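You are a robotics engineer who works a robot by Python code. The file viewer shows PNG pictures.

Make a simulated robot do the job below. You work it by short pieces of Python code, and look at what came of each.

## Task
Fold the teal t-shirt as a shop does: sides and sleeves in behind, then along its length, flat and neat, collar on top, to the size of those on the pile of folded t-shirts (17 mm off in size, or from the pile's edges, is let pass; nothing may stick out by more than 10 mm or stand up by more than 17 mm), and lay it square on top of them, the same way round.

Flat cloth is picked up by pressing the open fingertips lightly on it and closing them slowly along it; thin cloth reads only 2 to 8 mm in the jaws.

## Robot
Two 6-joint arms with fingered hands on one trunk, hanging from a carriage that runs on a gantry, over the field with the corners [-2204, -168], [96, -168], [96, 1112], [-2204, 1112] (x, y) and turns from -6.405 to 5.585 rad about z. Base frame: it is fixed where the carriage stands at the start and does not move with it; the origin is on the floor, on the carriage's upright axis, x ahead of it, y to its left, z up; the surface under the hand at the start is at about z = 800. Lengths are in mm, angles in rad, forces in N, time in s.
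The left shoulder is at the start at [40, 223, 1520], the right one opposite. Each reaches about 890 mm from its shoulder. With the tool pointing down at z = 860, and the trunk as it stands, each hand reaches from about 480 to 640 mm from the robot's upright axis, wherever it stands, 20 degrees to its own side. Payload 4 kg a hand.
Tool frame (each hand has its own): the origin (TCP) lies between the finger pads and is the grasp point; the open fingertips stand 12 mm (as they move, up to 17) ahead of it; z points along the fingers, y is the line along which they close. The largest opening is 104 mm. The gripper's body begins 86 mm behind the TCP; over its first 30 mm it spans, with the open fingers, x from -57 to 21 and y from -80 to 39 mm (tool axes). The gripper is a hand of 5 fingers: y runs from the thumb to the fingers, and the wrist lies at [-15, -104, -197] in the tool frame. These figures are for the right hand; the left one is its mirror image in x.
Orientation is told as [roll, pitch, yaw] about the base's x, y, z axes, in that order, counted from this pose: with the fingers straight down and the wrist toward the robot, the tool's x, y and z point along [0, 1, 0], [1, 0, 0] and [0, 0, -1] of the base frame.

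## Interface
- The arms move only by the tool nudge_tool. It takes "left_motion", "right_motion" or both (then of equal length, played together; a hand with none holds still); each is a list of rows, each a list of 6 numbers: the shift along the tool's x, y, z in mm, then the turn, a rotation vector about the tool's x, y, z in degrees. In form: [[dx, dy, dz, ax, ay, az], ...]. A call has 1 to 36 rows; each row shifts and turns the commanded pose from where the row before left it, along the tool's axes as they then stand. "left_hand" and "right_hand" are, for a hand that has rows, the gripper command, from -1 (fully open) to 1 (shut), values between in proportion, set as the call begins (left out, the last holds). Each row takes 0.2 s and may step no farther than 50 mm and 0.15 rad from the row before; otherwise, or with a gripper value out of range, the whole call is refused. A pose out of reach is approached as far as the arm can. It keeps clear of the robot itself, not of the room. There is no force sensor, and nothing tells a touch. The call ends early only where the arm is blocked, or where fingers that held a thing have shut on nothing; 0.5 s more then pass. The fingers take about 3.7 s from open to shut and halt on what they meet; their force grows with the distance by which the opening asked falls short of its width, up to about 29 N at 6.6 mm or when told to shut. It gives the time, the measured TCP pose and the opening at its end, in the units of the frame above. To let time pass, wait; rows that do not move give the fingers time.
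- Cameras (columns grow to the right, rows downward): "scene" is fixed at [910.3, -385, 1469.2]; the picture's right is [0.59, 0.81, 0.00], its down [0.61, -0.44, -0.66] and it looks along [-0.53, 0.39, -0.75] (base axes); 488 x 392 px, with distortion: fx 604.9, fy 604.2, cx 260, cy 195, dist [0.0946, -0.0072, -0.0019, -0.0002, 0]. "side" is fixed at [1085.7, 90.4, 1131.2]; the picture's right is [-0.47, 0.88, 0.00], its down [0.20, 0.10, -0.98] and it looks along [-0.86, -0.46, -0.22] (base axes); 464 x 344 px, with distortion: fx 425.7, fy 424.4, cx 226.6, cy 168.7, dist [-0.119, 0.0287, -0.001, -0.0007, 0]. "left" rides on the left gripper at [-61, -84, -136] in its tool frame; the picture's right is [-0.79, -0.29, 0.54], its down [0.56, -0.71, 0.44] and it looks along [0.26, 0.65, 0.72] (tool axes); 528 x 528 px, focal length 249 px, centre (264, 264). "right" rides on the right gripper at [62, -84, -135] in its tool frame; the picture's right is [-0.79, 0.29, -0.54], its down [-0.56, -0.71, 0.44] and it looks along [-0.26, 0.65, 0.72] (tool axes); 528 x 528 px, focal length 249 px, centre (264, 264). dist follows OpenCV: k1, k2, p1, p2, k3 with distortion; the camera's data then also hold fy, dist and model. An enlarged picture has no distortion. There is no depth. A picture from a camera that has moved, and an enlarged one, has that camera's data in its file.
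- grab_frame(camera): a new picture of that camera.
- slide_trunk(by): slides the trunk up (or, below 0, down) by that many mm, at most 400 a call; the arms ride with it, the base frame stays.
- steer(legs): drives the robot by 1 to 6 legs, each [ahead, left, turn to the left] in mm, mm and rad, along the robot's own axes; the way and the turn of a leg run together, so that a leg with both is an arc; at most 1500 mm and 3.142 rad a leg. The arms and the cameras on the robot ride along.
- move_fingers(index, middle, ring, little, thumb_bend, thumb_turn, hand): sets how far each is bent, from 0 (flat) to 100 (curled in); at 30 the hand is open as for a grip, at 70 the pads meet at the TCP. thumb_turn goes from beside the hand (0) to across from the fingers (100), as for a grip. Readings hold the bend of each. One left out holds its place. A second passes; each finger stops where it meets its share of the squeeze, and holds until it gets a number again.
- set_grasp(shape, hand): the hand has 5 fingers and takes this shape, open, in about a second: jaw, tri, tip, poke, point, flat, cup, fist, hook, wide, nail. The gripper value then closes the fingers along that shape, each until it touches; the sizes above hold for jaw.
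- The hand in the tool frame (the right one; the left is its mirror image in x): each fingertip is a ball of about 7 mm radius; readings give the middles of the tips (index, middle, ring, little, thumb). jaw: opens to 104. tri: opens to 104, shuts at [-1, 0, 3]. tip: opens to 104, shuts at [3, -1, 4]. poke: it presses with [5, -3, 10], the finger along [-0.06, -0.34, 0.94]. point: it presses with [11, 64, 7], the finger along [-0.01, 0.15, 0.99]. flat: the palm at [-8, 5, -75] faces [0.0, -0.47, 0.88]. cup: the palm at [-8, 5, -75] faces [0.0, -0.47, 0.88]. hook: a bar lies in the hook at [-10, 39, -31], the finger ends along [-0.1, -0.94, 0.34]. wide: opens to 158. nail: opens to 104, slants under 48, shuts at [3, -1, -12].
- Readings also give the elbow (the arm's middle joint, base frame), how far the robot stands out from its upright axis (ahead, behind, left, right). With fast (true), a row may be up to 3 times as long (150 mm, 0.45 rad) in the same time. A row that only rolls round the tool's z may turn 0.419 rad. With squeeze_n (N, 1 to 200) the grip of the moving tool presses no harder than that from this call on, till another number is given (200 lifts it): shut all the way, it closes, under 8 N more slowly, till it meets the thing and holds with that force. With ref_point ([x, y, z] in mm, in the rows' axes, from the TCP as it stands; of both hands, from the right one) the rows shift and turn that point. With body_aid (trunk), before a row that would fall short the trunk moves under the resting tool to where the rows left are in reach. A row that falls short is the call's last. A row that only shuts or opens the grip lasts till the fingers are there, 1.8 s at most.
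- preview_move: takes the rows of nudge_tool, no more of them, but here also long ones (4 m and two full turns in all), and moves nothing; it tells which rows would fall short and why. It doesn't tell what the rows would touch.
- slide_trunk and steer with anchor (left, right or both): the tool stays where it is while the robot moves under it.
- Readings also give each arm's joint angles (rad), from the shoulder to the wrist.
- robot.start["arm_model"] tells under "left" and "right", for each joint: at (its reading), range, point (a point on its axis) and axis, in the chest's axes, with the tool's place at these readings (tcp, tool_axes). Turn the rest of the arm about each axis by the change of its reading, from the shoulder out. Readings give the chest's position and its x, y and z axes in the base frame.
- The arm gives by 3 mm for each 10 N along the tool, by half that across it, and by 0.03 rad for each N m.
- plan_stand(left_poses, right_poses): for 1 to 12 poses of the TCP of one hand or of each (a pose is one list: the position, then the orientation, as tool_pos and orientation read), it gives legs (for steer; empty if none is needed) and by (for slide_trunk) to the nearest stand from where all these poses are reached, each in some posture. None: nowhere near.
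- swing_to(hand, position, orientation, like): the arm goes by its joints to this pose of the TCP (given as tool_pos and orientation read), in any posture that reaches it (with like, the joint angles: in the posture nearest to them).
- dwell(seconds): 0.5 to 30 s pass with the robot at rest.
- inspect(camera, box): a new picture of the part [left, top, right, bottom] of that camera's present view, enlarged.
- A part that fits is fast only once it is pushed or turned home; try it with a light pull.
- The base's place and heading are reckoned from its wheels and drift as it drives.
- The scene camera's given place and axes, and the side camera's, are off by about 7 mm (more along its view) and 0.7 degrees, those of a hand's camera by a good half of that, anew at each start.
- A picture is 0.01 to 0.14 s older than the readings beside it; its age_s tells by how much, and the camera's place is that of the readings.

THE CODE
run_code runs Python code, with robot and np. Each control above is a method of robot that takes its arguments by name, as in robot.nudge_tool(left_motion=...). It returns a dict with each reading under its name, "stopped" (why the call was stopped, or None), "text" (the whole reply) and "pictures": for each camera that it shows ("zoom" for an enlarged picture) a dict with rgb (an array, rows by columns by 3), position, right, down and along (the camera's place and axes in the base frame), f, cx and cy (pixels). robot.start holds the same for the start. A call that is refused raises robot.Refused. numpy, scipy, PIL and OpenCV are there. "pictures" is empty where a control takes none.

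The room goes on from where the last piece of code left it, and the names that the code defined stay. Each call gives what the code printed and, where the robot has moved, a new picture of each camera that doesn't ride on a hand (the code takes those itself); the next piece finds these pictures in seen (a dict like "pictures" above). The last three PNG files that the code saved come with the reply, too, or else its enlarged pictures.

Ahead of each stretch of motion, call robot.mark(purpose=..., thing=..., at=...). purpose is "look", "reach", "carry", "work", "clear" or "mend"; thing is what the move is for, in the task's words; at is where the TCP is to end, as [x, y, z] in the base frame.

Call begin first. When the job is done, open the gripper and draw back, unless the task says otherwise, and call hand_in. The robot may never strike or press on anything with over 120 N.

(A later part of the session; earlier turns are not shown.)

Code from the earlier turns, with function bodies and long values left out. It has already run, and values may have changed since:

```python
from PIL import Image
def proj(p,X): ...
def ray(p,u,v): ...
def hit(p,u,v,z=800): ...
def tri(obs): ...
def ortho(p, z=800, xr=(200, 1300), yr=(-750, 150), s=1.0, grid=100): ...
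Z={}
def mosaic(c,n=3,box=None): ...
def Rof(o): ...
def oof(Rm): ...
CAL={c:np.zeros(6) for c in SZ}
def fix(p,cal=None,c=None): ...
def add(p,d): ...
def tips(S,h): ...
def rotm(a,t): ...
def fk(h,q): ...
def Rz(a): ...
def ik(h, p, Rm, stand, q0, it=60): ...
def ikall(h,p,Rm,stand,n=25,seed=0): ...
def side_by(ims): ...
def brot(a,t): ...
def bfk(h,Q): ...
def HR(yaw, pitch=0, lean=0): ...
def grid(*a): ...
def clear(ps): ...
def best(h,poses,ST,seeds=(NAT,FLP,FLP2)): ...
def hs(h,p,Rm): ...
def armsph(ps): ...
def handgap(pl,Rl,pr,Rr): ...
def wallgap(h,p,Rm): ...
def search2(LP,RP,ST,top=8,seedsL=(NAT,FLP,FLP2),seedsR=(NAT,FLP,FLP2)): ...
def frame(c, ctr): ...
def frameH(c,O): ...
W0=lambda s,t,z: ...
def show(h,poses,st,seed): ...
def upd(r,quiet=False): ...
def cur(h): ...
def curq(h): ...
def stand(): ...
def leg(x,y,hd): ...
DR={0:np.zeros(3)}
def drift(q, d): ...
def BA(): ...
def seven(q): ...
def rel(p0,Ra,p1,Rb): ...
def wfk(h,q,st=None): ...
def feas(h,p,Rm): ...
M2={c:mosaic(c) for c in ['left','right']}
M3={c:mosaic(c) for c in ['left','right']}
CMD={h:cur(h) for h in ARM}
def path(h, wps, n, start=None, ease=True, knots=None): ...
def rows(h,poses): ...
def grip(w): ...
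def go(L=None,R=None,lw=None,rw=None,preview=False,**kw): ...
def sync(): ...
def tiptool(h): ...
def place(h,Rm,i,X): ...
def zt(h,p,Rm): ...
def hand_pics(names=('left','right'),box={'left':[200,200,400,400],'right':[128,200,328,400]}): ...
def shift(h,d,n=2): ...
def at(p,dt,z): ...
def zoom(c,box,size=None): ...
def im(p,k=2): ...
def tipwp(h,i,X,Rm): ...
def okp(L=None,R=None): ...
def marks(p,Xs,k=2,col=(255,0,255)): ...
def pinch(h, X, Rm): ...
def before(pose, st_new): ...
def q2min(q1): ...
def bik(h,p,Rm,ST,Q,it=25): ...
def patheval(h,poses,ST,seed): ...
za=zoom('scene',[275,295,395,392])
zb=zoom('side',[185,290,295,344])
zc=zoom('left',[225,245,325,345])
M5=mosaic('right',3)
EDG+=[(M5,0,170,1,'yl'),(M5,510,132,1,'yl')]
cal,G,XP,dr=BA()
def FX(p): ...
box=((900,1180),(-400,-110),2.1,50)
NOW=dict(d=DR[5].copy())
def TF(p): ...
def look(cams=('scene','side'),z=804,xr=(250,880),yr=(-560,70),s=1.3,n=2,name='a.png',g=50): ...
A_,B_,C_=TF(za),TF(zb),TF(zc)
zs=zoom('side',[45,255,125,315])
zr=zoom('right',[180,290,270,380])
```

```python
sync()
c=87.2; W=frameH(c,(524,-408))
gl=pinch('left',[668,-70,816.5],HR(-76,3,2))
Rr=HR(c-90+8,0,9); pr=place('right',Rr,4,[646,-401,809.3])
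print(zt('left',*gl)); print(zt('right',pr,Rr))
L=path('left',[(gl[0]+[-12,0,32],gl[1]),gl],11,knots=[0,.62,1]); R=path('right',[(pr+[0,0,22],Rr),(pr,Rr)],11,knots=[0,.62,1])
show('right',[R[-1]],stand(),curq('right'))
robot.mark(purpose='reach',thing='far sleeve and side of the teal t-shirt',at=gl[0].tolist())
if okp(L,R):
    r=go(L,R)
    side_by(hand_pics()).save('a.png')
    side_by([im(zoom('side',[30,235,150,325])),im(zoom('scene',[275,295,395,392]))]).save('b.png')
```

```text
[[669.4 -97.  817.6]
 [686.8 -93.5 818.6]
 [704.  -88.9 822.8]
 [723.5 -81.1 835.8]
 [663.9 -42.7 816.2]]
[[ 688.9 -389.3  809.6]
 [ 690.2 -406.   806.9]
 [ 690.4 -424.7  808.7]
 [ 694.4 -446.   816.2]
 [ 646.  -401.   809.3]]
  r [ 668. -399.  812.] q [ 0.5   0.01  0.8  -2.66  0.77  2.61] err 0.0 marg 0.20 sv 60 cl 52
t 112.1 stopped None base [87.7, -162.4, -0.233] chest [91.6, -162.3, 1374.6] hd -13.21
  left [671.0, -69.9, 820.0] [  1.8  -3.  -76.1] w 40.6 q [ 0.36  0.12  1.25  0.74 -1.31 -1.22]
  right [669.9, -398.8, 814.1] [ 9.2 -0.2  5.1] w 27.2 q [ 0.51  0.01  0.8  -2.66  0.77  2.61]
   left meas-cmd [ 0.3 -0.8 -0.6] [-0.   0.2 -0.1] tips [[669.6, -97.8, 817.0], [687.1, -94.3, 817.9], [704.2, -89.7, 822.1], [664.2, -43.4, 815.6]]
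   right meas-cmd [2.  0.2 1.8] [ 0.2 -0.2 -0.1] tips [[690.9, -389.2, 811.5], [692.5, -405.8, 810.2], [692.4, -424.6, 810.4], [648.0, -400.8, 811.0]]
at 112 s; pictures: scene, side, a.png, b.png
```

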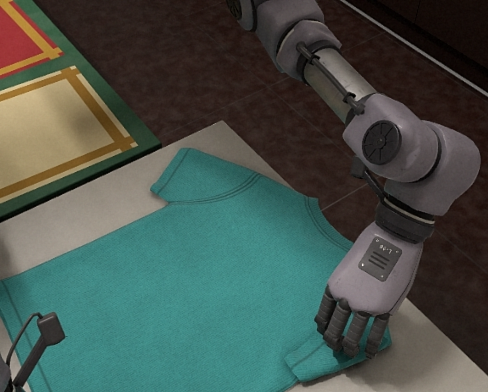

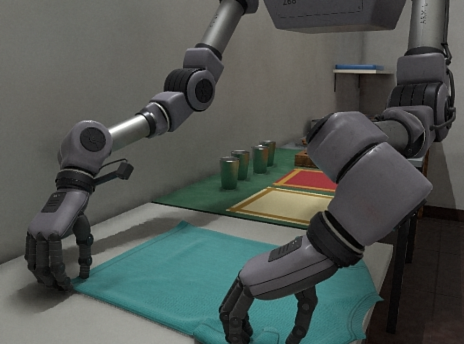

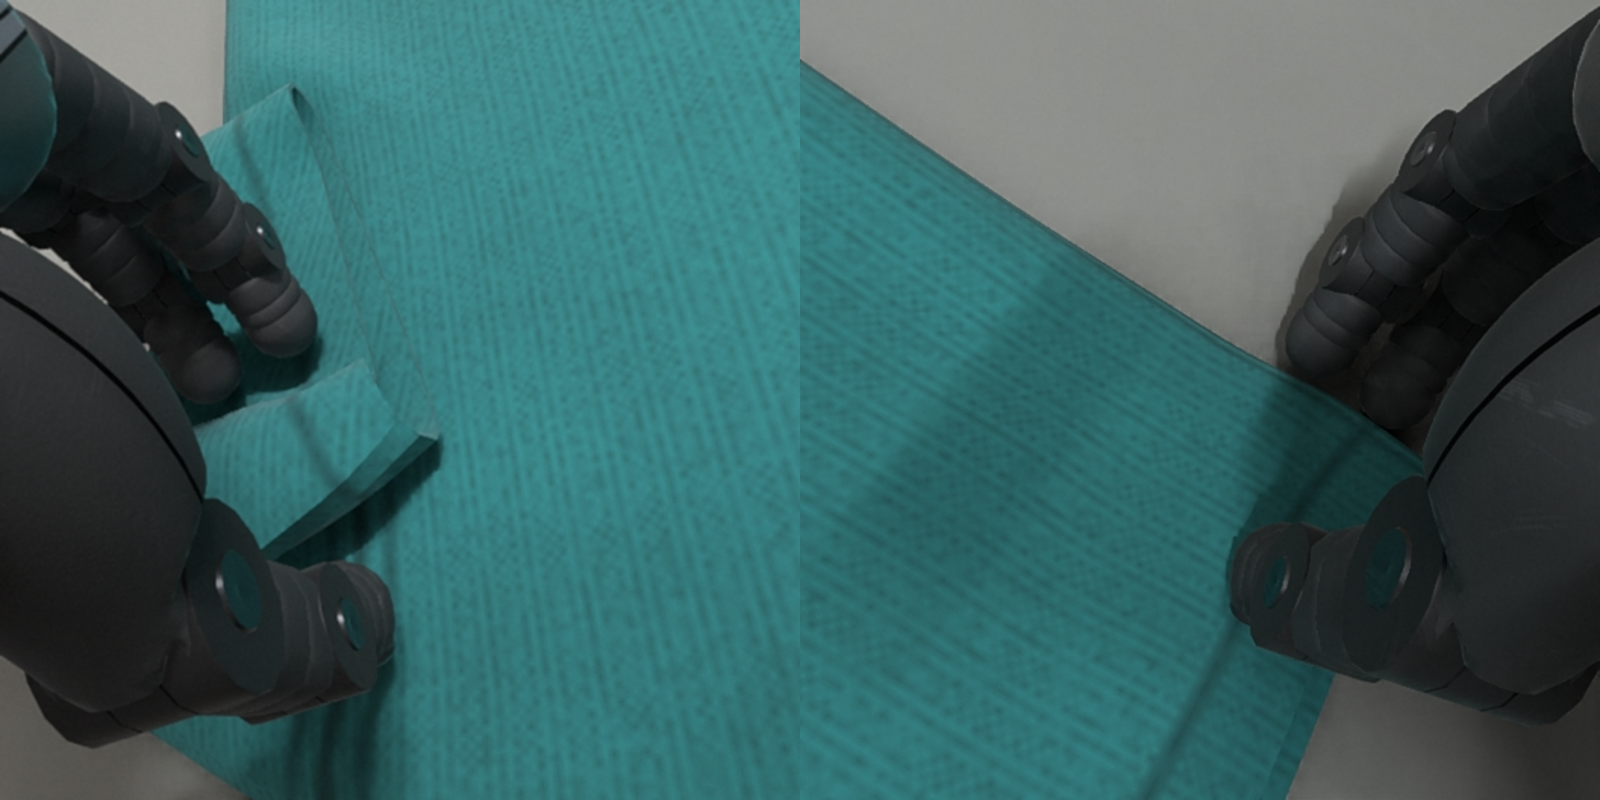

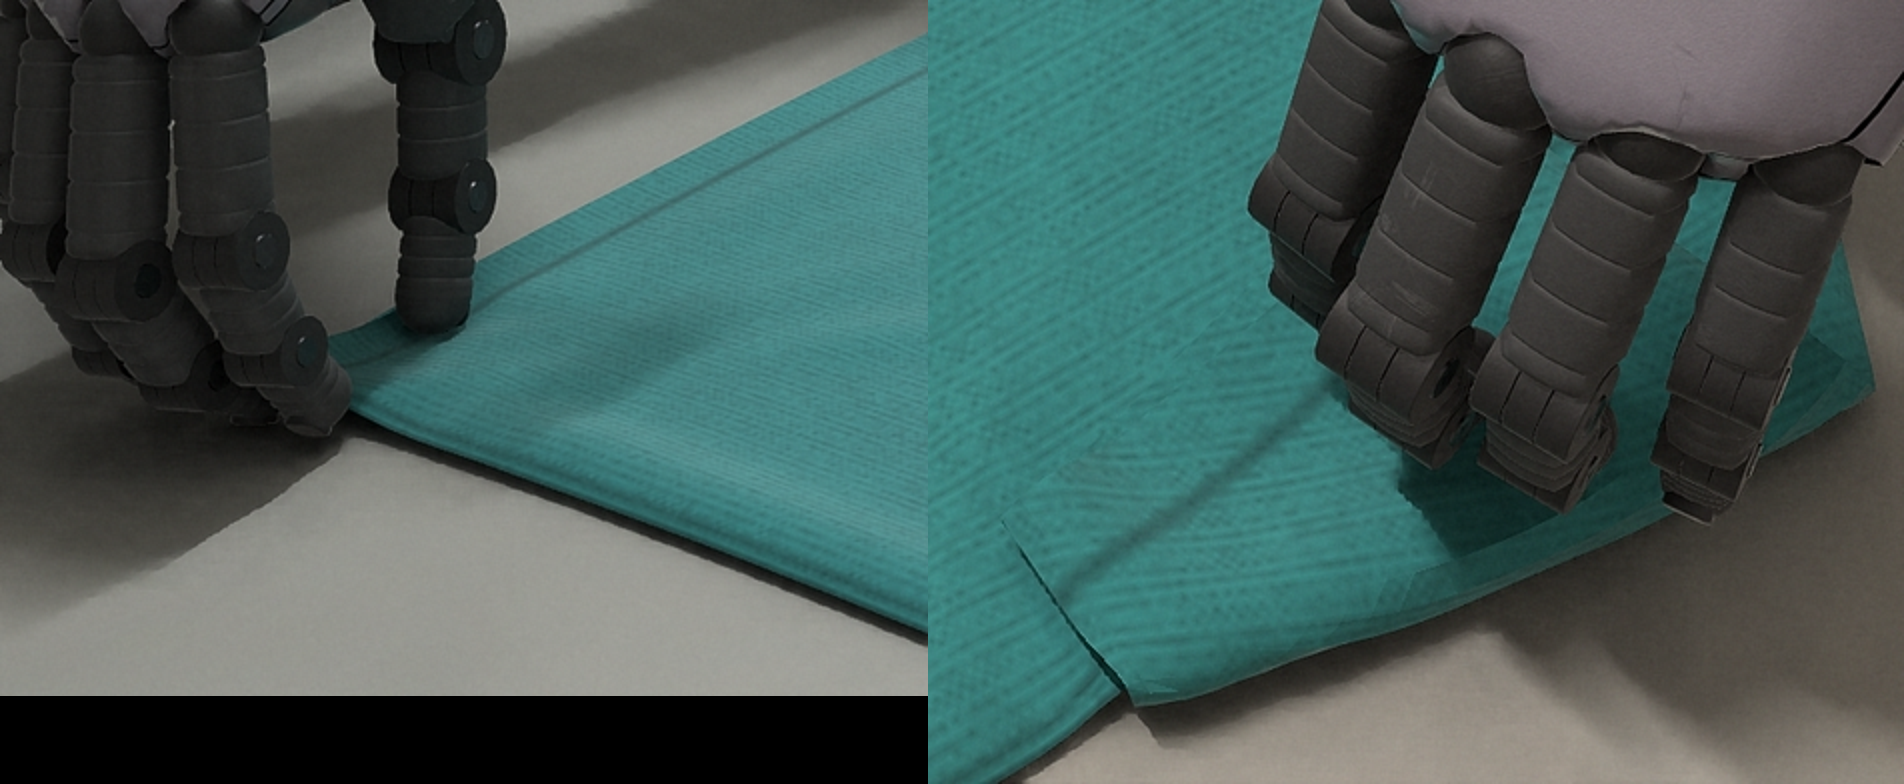

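```python
yd=CMD['right'][1][:,1].copy(); yd[2]=0
pr,Rr=CMD['right']; pl,Rl=CMD['left']
R=path('right',[(pr-12*yd,Rr),(pr-12*yd,Rr)],8,knots=[0,.45,1],ease=False)
L=path('left',[(pl+[-4,-1,0],Rl),(pl+[-4,-1,0],Rl)],8,knots=[0,.25,1],ease=False)
robot.mark(purpose='work',thing='pinch the far sleeve and side of the teal t-shirt',at=pl.tolist())
r=go(L,R,0,0)
print(r['left_fingertips'],r['right_fingertips'])
side_by(hand_pics()).save('a.png')
side_by([im(zoom('side',[30,235,150,325])),im(zoom('side',[180,270,300,344]))]).save('b.png')
```

```text
t 114.2 stopped None base [87.7, -162.4, -0.233] chest [91.7, -162.2, 1374.5] hd -13.21
  left [667.3, -70.3, 820.1] [  1.8  -2.9 -76.1] w 0.0 q [ 0.35  0.12  1.27  0.74 -1.31 -1.21]
  right [658.2, -400.3, 814.8] [ 9.2 -0.2  5.2] w 0.0 q [ 0.46  0.02  0.88 -2.66  0.8   2.63]
   left meas-cmd [ 0.6 -0.2 -0.5] [ 0.   0.2 -0.1] tips [[662.6, -75.8, 815.3], [677.9, -71.0, 816.0], [693.1, -64.2, 820.2], [664.6, -61.1, 815.5]]
   right meas-cmd [ 2.2 -0.2  2.5] [ 0.2 -0.2  0. ] tips [[660.8, -393.1, 811.5], [664.7, -408.6, 810.1], [660.2, -426.5, 810.5], [650.2, -401.2, 810.9]]
[[-6.0, 4.0, 4.8], [10.0, 3.0, 4.6], [26.5, 0.3, 0.7], [43.6, 0.7, -13.2], [-0.5, -9.8, 4.1]] [[6.3, 3.2, 4.4], [-9.5, 5.7, 3.2], [-26.6, -0.4, 0.1], [-43.4, 1.2, -12.4], [-0.8, -8.1, 3.8]]
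at 115 s; pictures: scene, side, a.png, b.png
```

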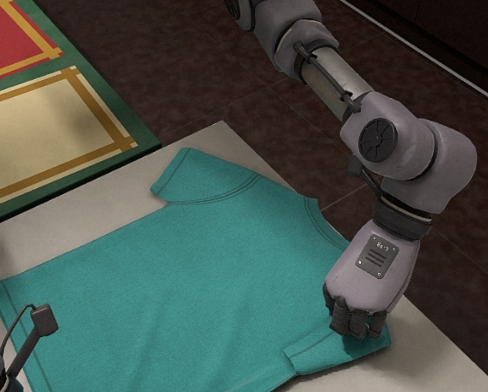

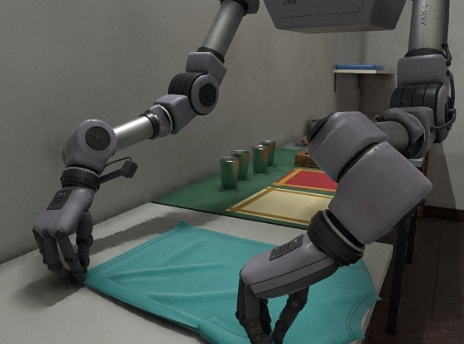

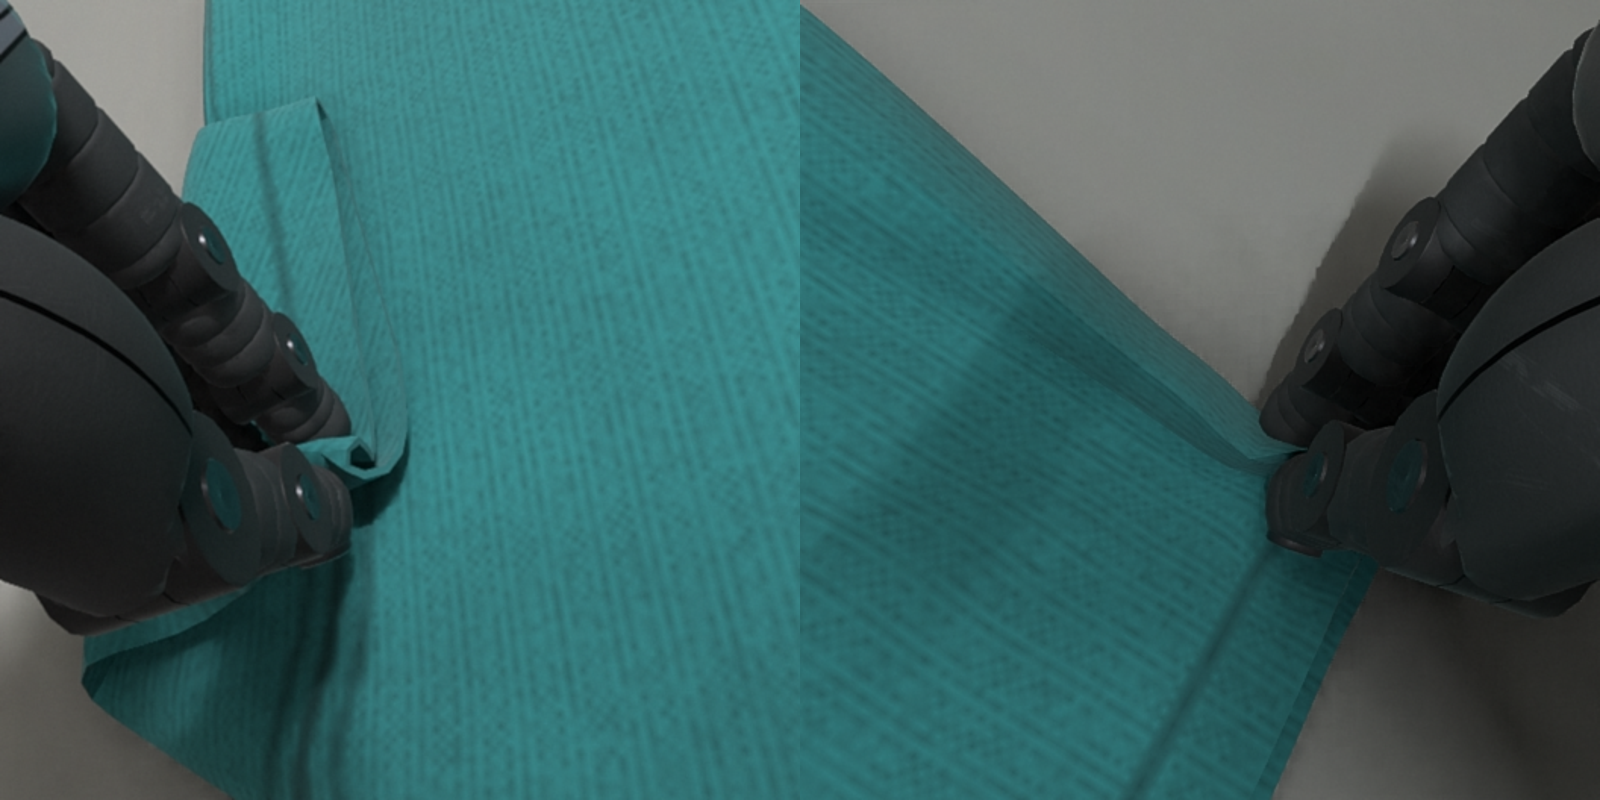

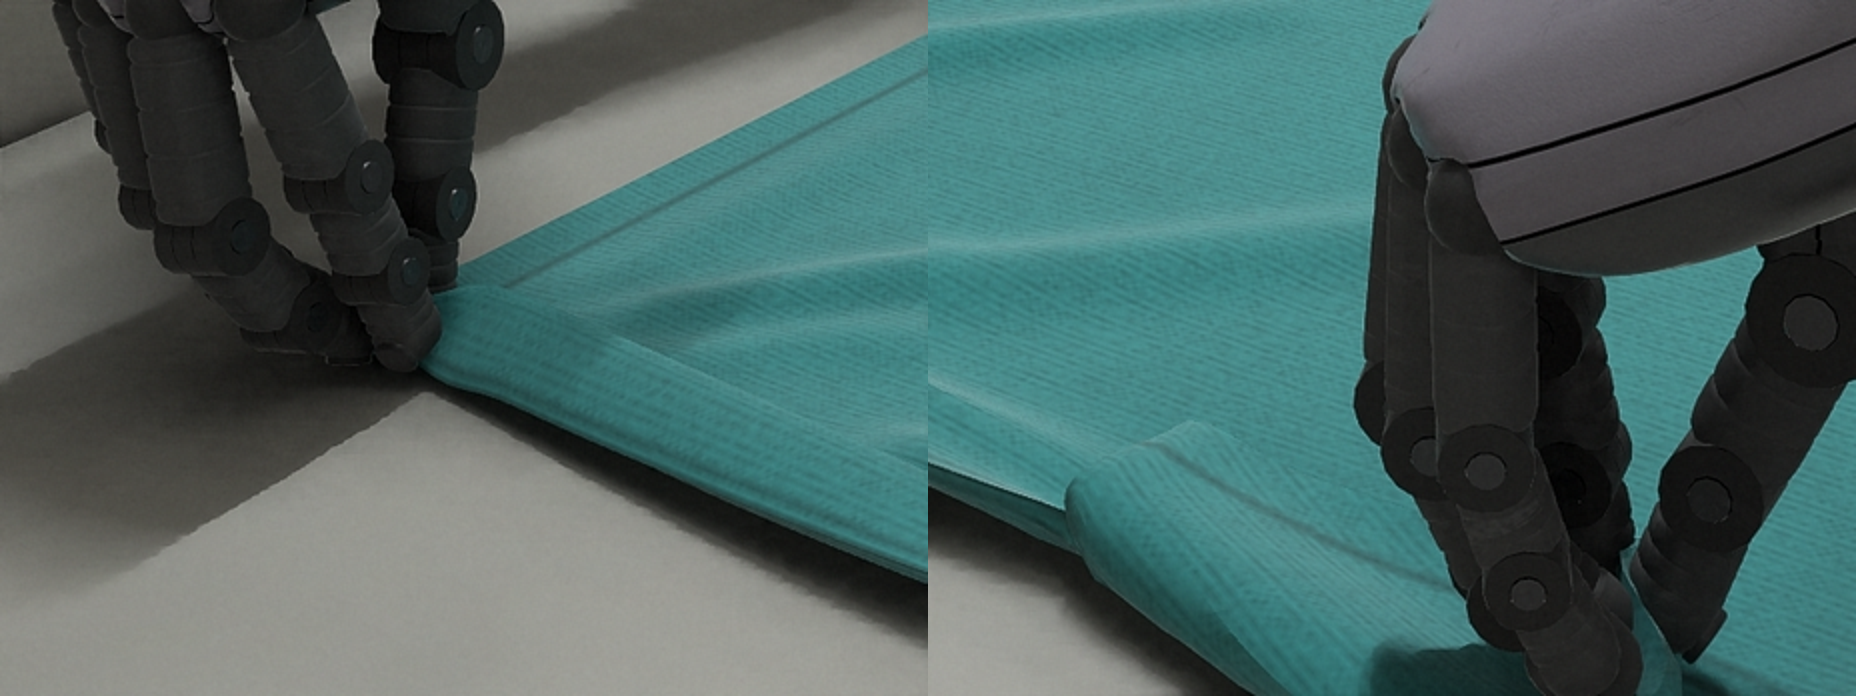

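```python
def st_of(p): 
    d=np.asarray(p)-W(0,0,0); return np.array([d@(W(1,0,0)-W(0,0,0)),d@(W(0,1,0)-W(0,0,0)),d[2]]).round(1)
print(st_of(CMD['left'][0]),st_of(CMD['right'][0]))
Rl=CMD['left'][1]
LW=[(W(140,346,868),HR(-76,3,0)),(W(132,350,925),HR(-72,3,-4)),(W(90,353,946),HR(-70,3,-6))]
RW=[(W(133,14,833),HR(c-90+8,2,9)),(W(120,14,852),HR(c-90+8,6,9)),(W(92,14,863),HR(c-90+8,14,9))]
kn=[0,.33,.68,1]
L=path('left',LW,12,knots=kn); R=path('right',RW,12,knots=kn)
print([round(np.linalg.norm(a[0]-b[0])) for a,b in zip(L,R)])
robot.mark(purpose='work',thing='fold the far side and sleeve of the teal t-shirt in',at=W(-60,355,825).tolist())
if okp(L,R):
    r=go(L,R)
    side_by(hand_pics(box={'left':[130,130,528,528],'right':[0,130,398,528]})).save('a.png')
    im(zoom('side',[30,150,400,344])).save('b.png')
```

```text
[126.  344.5 820.6] [131.4  14.4 812.3]
[331, 331, 332, 333, 335, 338, 342, 345, 346, 348, 349, 349]
t 118.5 stopped None base [87.7, -162.4, -0.233] chest [91.5, -162.2, 1374.5] hd -13.21
  left [631.4, -60.1, 945.5] [ -6.1  -2.9 -69.9] w 0.0 q [ 0.28  0.2   1.75  0.83 -1.63 -0.75]
  right [616.9, -398.2, 862.6] [  9.  -13.8   5.1] w 0.0 q [ 0.18  0.06  1.32 -2.5   0.75  2.57]
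   left meas-cmd [ 0.3 -0.3 -0.5] [0.  0.1 0.1] tips [[626.8, -66.3, 941.6], [641.4, -59.9, 940.0], [656.1, -51.1, 942.2], [628.9, -51.4, 942.4]]
   right meas-cmd [ 0.3  0.3 -0.4] [-0.   0.2 -0.1] tips [[619.8, -390.9, 860.1], [623.8, -407.2, 857.7], [619.9, -424.3, 858.4], [608.6, -400.4, 856.6]]
at 120 s; pictures: scene, side, a.png, b.png
```

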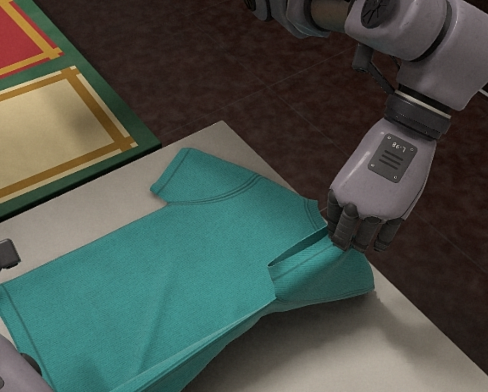

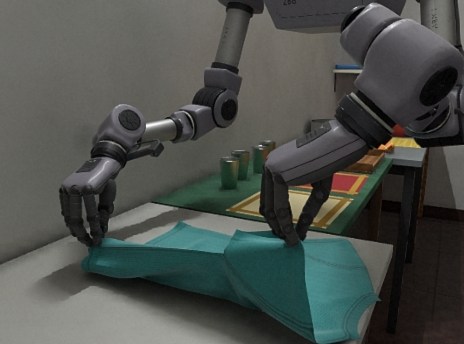

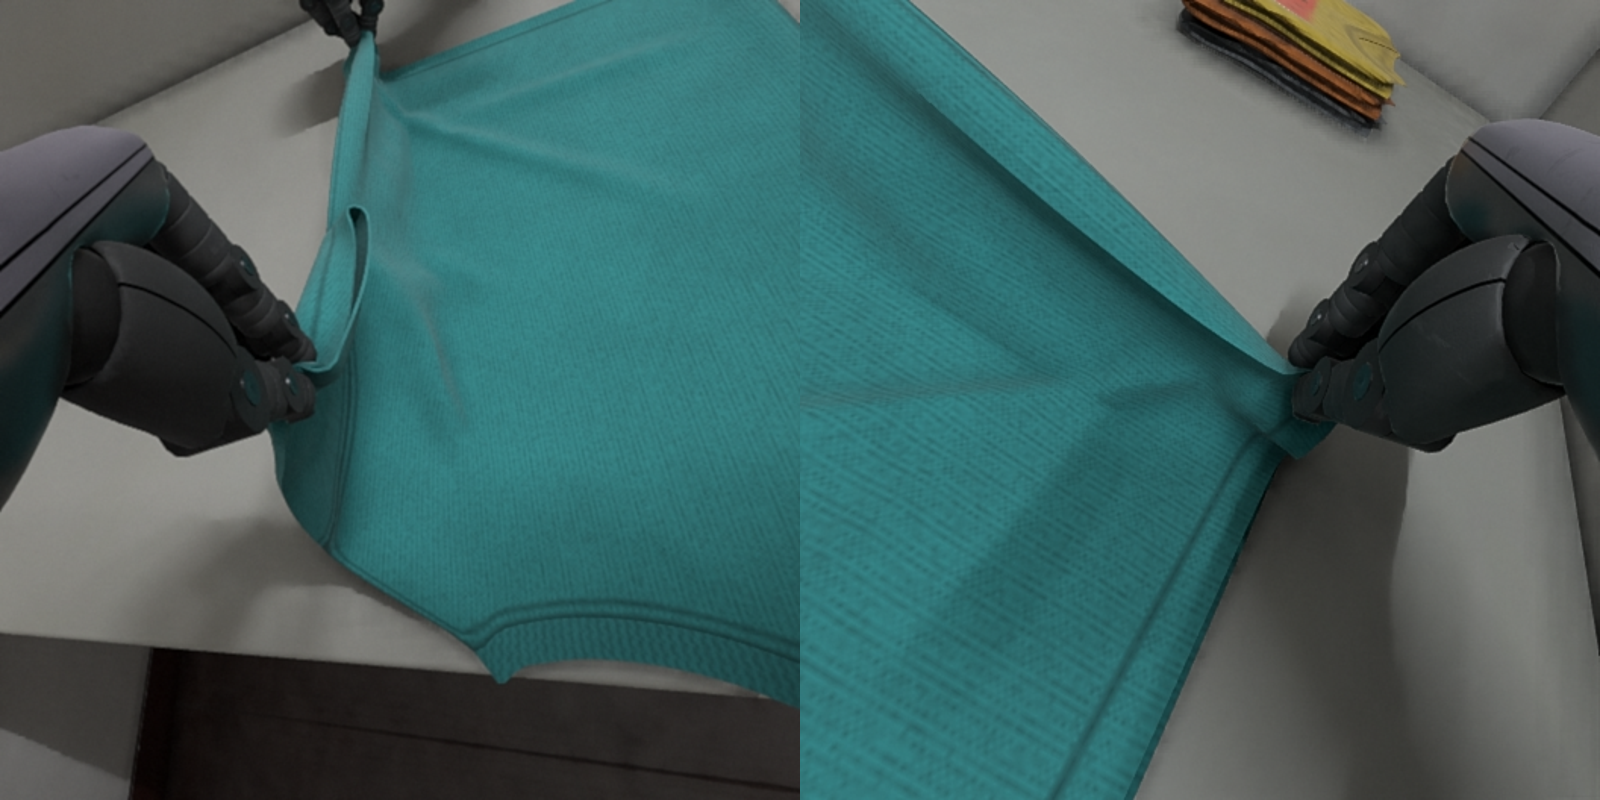

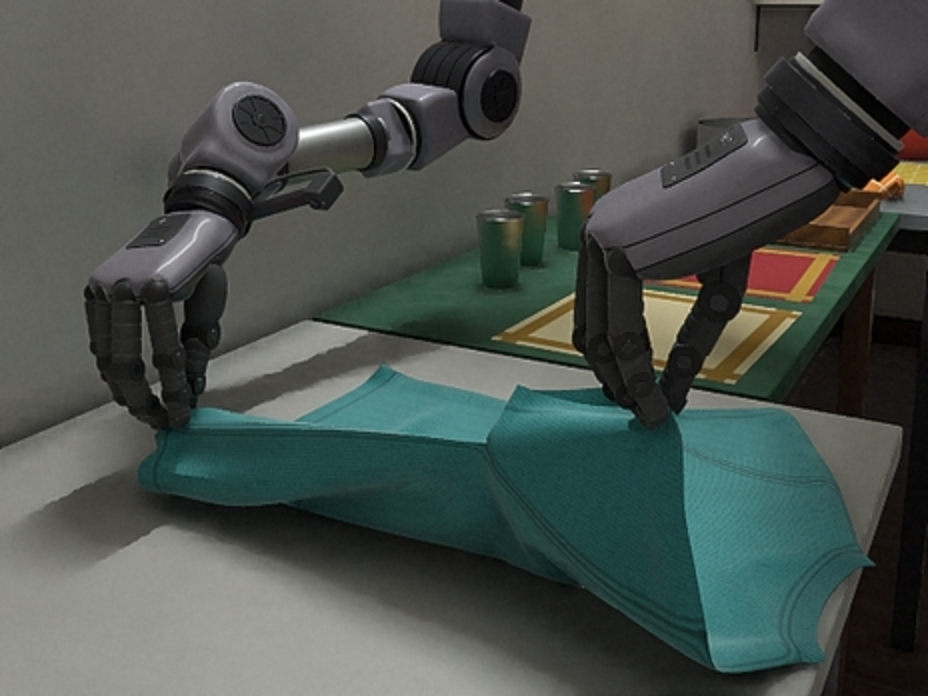

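```python
LW=[(W(35,353,930),HR(-68,3,-4)),(W(-18,352,890),HR(-66,3,4)),(W(-48,351,842),HR(-64,3,10))]
RW=[(W(76,14,859),HR(c-90+8,20,9)),(W(62,14,848),HR(c-90+8,26,9)),(W(55,14,832),HR(c-90+8,30,9))]
kn=[0,.33,.68,1]
L=path('left',LW,12,knots=kn); R=path('right',RW,12,knots=kn)
print([round(np.linalg.norm(a[0]-b[0])) for a,b in zip(L,R)])
show('left',LW,stand(),curq('left'));show('right',RW,stand(),curq('right'))
if okp(L,R):
    r=go(L,R)
    Ms=look(('scene','side'),z=806,xr=(250,760),yr=(-450,60),s=1.8,name='a.png')
    im(zoom('side',[30,150,400,344])).save('b.png')
    Mh=look(('left','right'),z=806,xr=(250,760),yr=(-450,60),s=1.8,name='c.png')
```

```text
[349, 349, 349, 349, 349, 349, 349, 350, 351, 351, 352, 353]
  l [576. -57. 930.] q [ 0.08  0.19  1.96  0.77 -1.58 -0.72] err 0.1 marg 0.43 sv 84 cl 170
  l [523. -56. 890.] q [-0.16  0.08  2.09  0.57 -1.41 -0.85] err 0.0 marg 0.43 sv 78 cl 161
  l [493. -55. 842.] q [-0.31 -0.03  2.05  0.44 -1.19 -1.  ] err 0.2 marg 0.32 sv 84 cl 122
  r [ 601. -398.  859.] q [ 0.09  0.07  1.34 -2.32  0.62  2.4 ] err 0.1 marg 0.47 sv 49 cl 52
  r [ 587. -397.  848.] q [ 0.02  0.05  1.29 -2.02  0.49  2.06] err 0.0 marg 0.45 sv 37 cl 51
  r [ 580. -397.  832.] q [-0.01  0.01  1.2  -1.69  0.43  1.67] err 0.0 marg 0.40 sv 34 cl 51
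t 126.6 stopped None base [87.7, -162.4, -0.233] chest [91.6, -162.1, 1374.5] hd -13.21
  left [494.2, -55.0, 841.6] [ 10.   -3.  -64.3] w 0.0 q [-0.3  -0.02  2.05  0.44 -1.19 -1.01]
  right [579.6, -396.5, 831.2] [  8.8 -30.    5.2] w 0.0 q [-0.01  0.01  1.2  -1.69  0.42  1.66]
   left meas-cmd [ 1.   0.1 -0.4] [ 0.  -0.  -0.3] tips [[491.9, -61.6, 836.4], [505.2, -53.2, 839.0], [517.7, -43.4, 845.7], [491.8, -47.0, 838.6]]
   right meas-cmd [-0.   0.2 -0.8] [-0.2 -0.  -0.1] tips [[583.0, -389.2, 829.8], [587.6, -405.4, 828.2], [583.7, -422.5, 827.4], [573.3, -398.5, 823.1]]
at 127 s; pictures: scene, side, a.png, b.png, c.png
```

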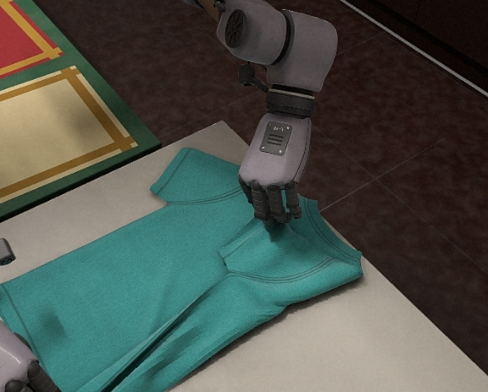

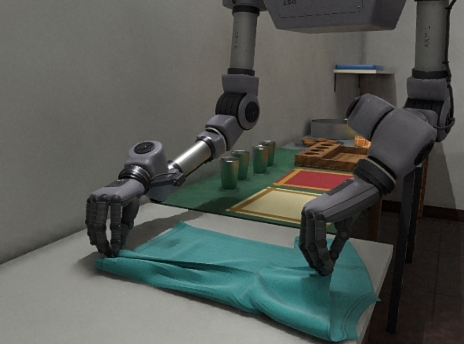

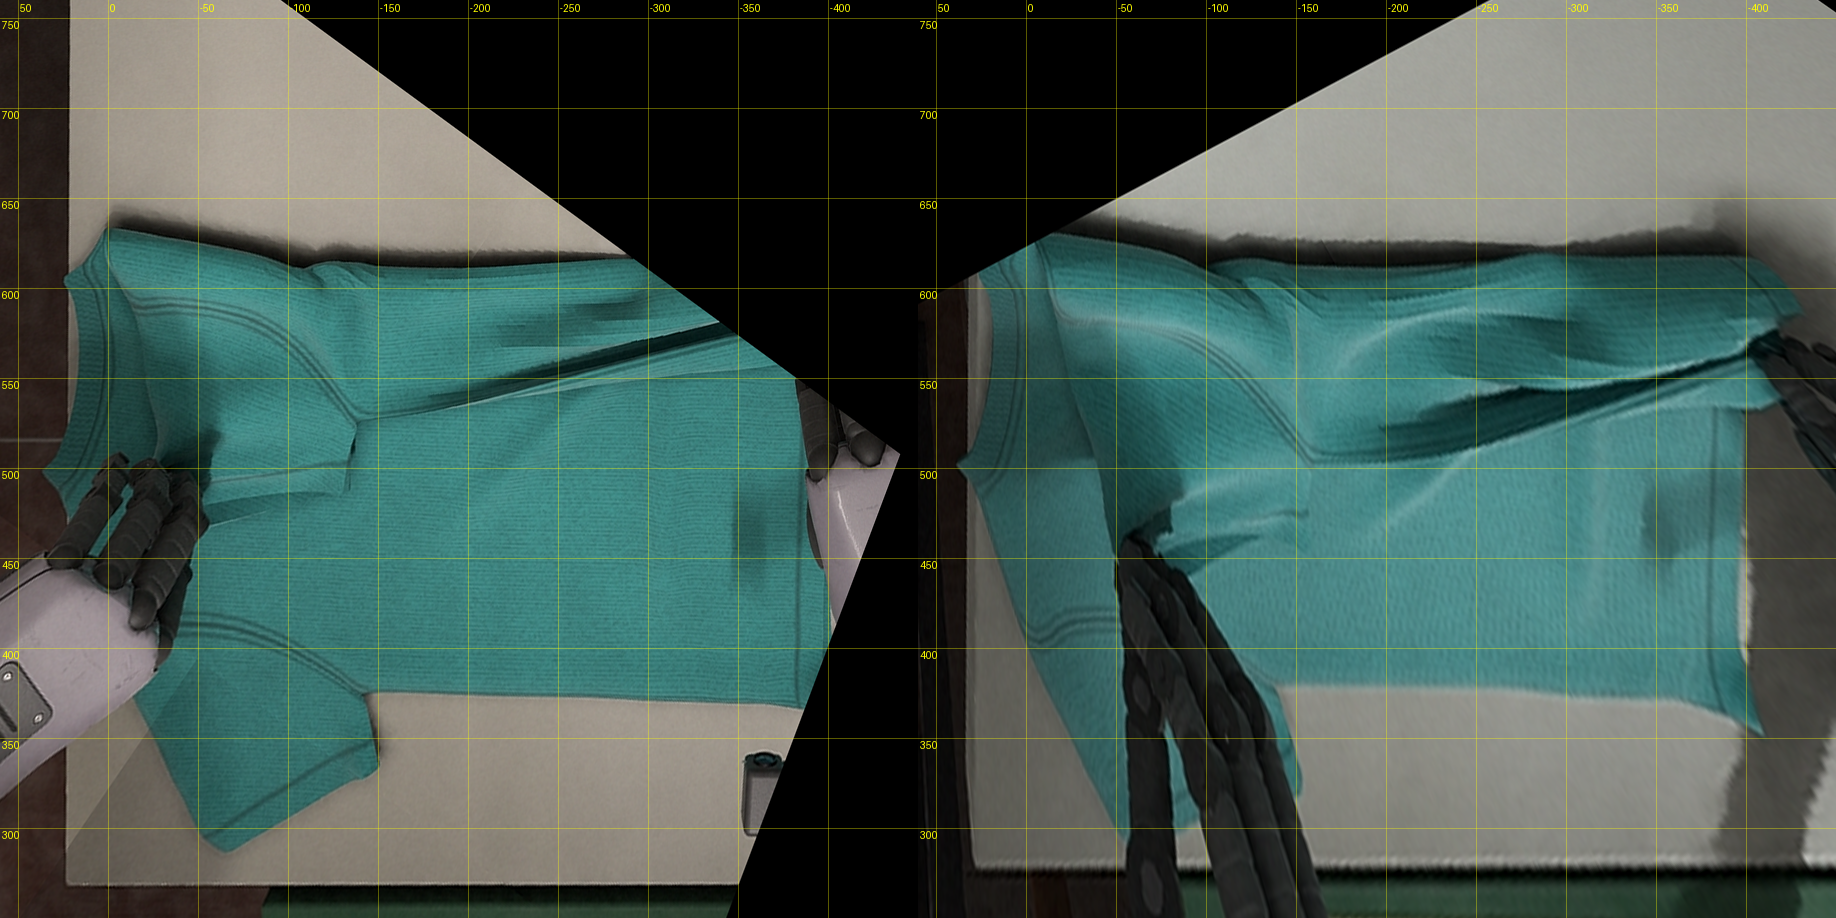

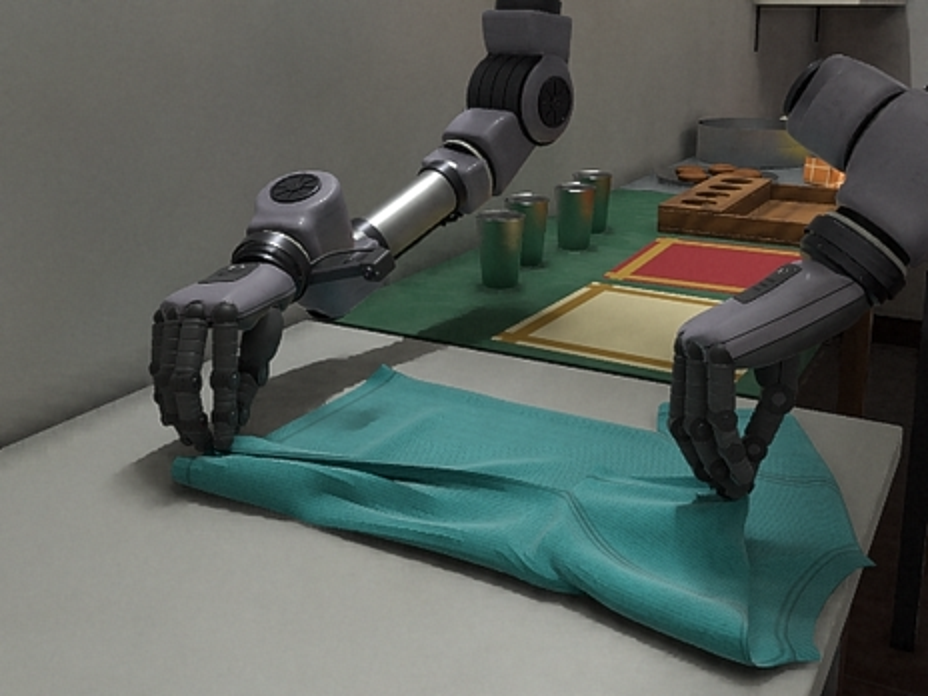

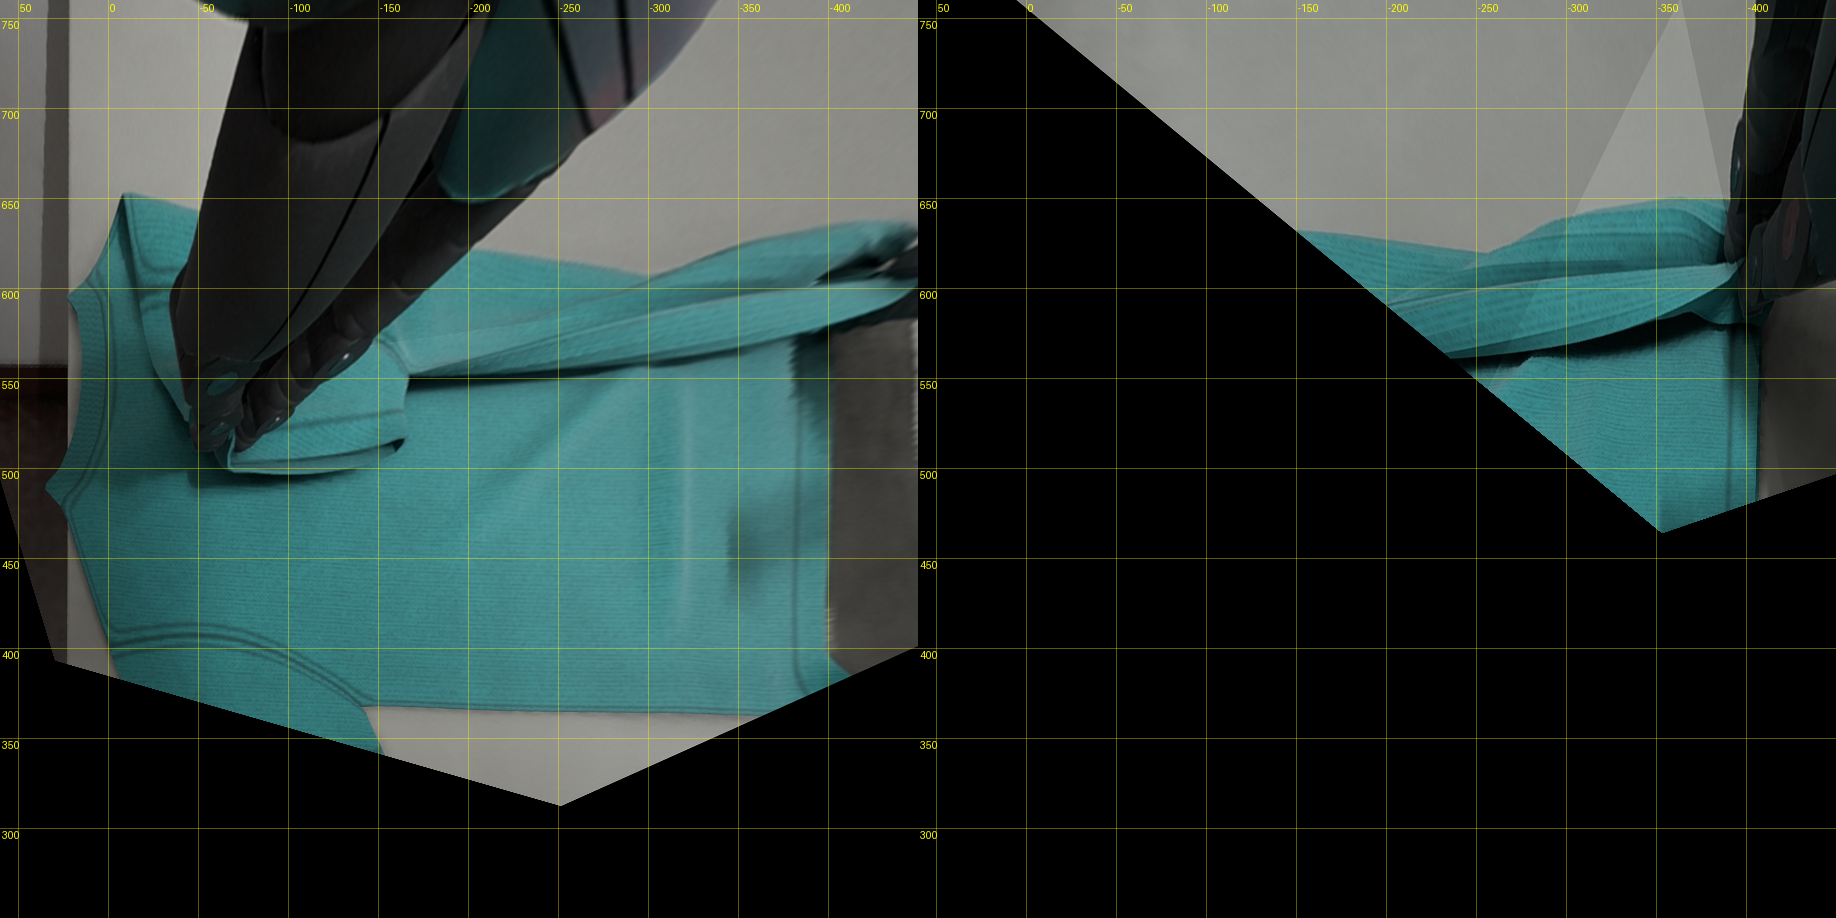

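```python
print(CMD, NOW, stand())
```

```text
{'left': (array([493.204, -55.074, 842.   ]), array([[ 0.881,  0.438,  0.179],
       [ 0.44 , -0.898,  0.03 ],
       [ 0.173,  0.052, -0.983]])), 'right': (array([ 579.618, -396.703,  832.   ]), array([[-0.167,  0.862,  0.478],
       [ 0.977,  0.078,  0.201],
       [ 0.135,  0.5  , -0.855]]))} {'d': array([-4.928, -1.959,  0.004])} [  91.6   -162.1     -0.231 1374.5  ]
at 127 s; pictures: none, as the robot has not moved
```

```python
Ms=look(z=808,xr=(250,750),yr=(-500,70),s=1.5,n=3)
Image.fromarray(Ms['scene']['rgb']).save('b.png')
Image.fromarray(Ms['side']['rgb']).save('c.png')
```

```text
at 127 s; pictures: a.png, b.png, c.png
```

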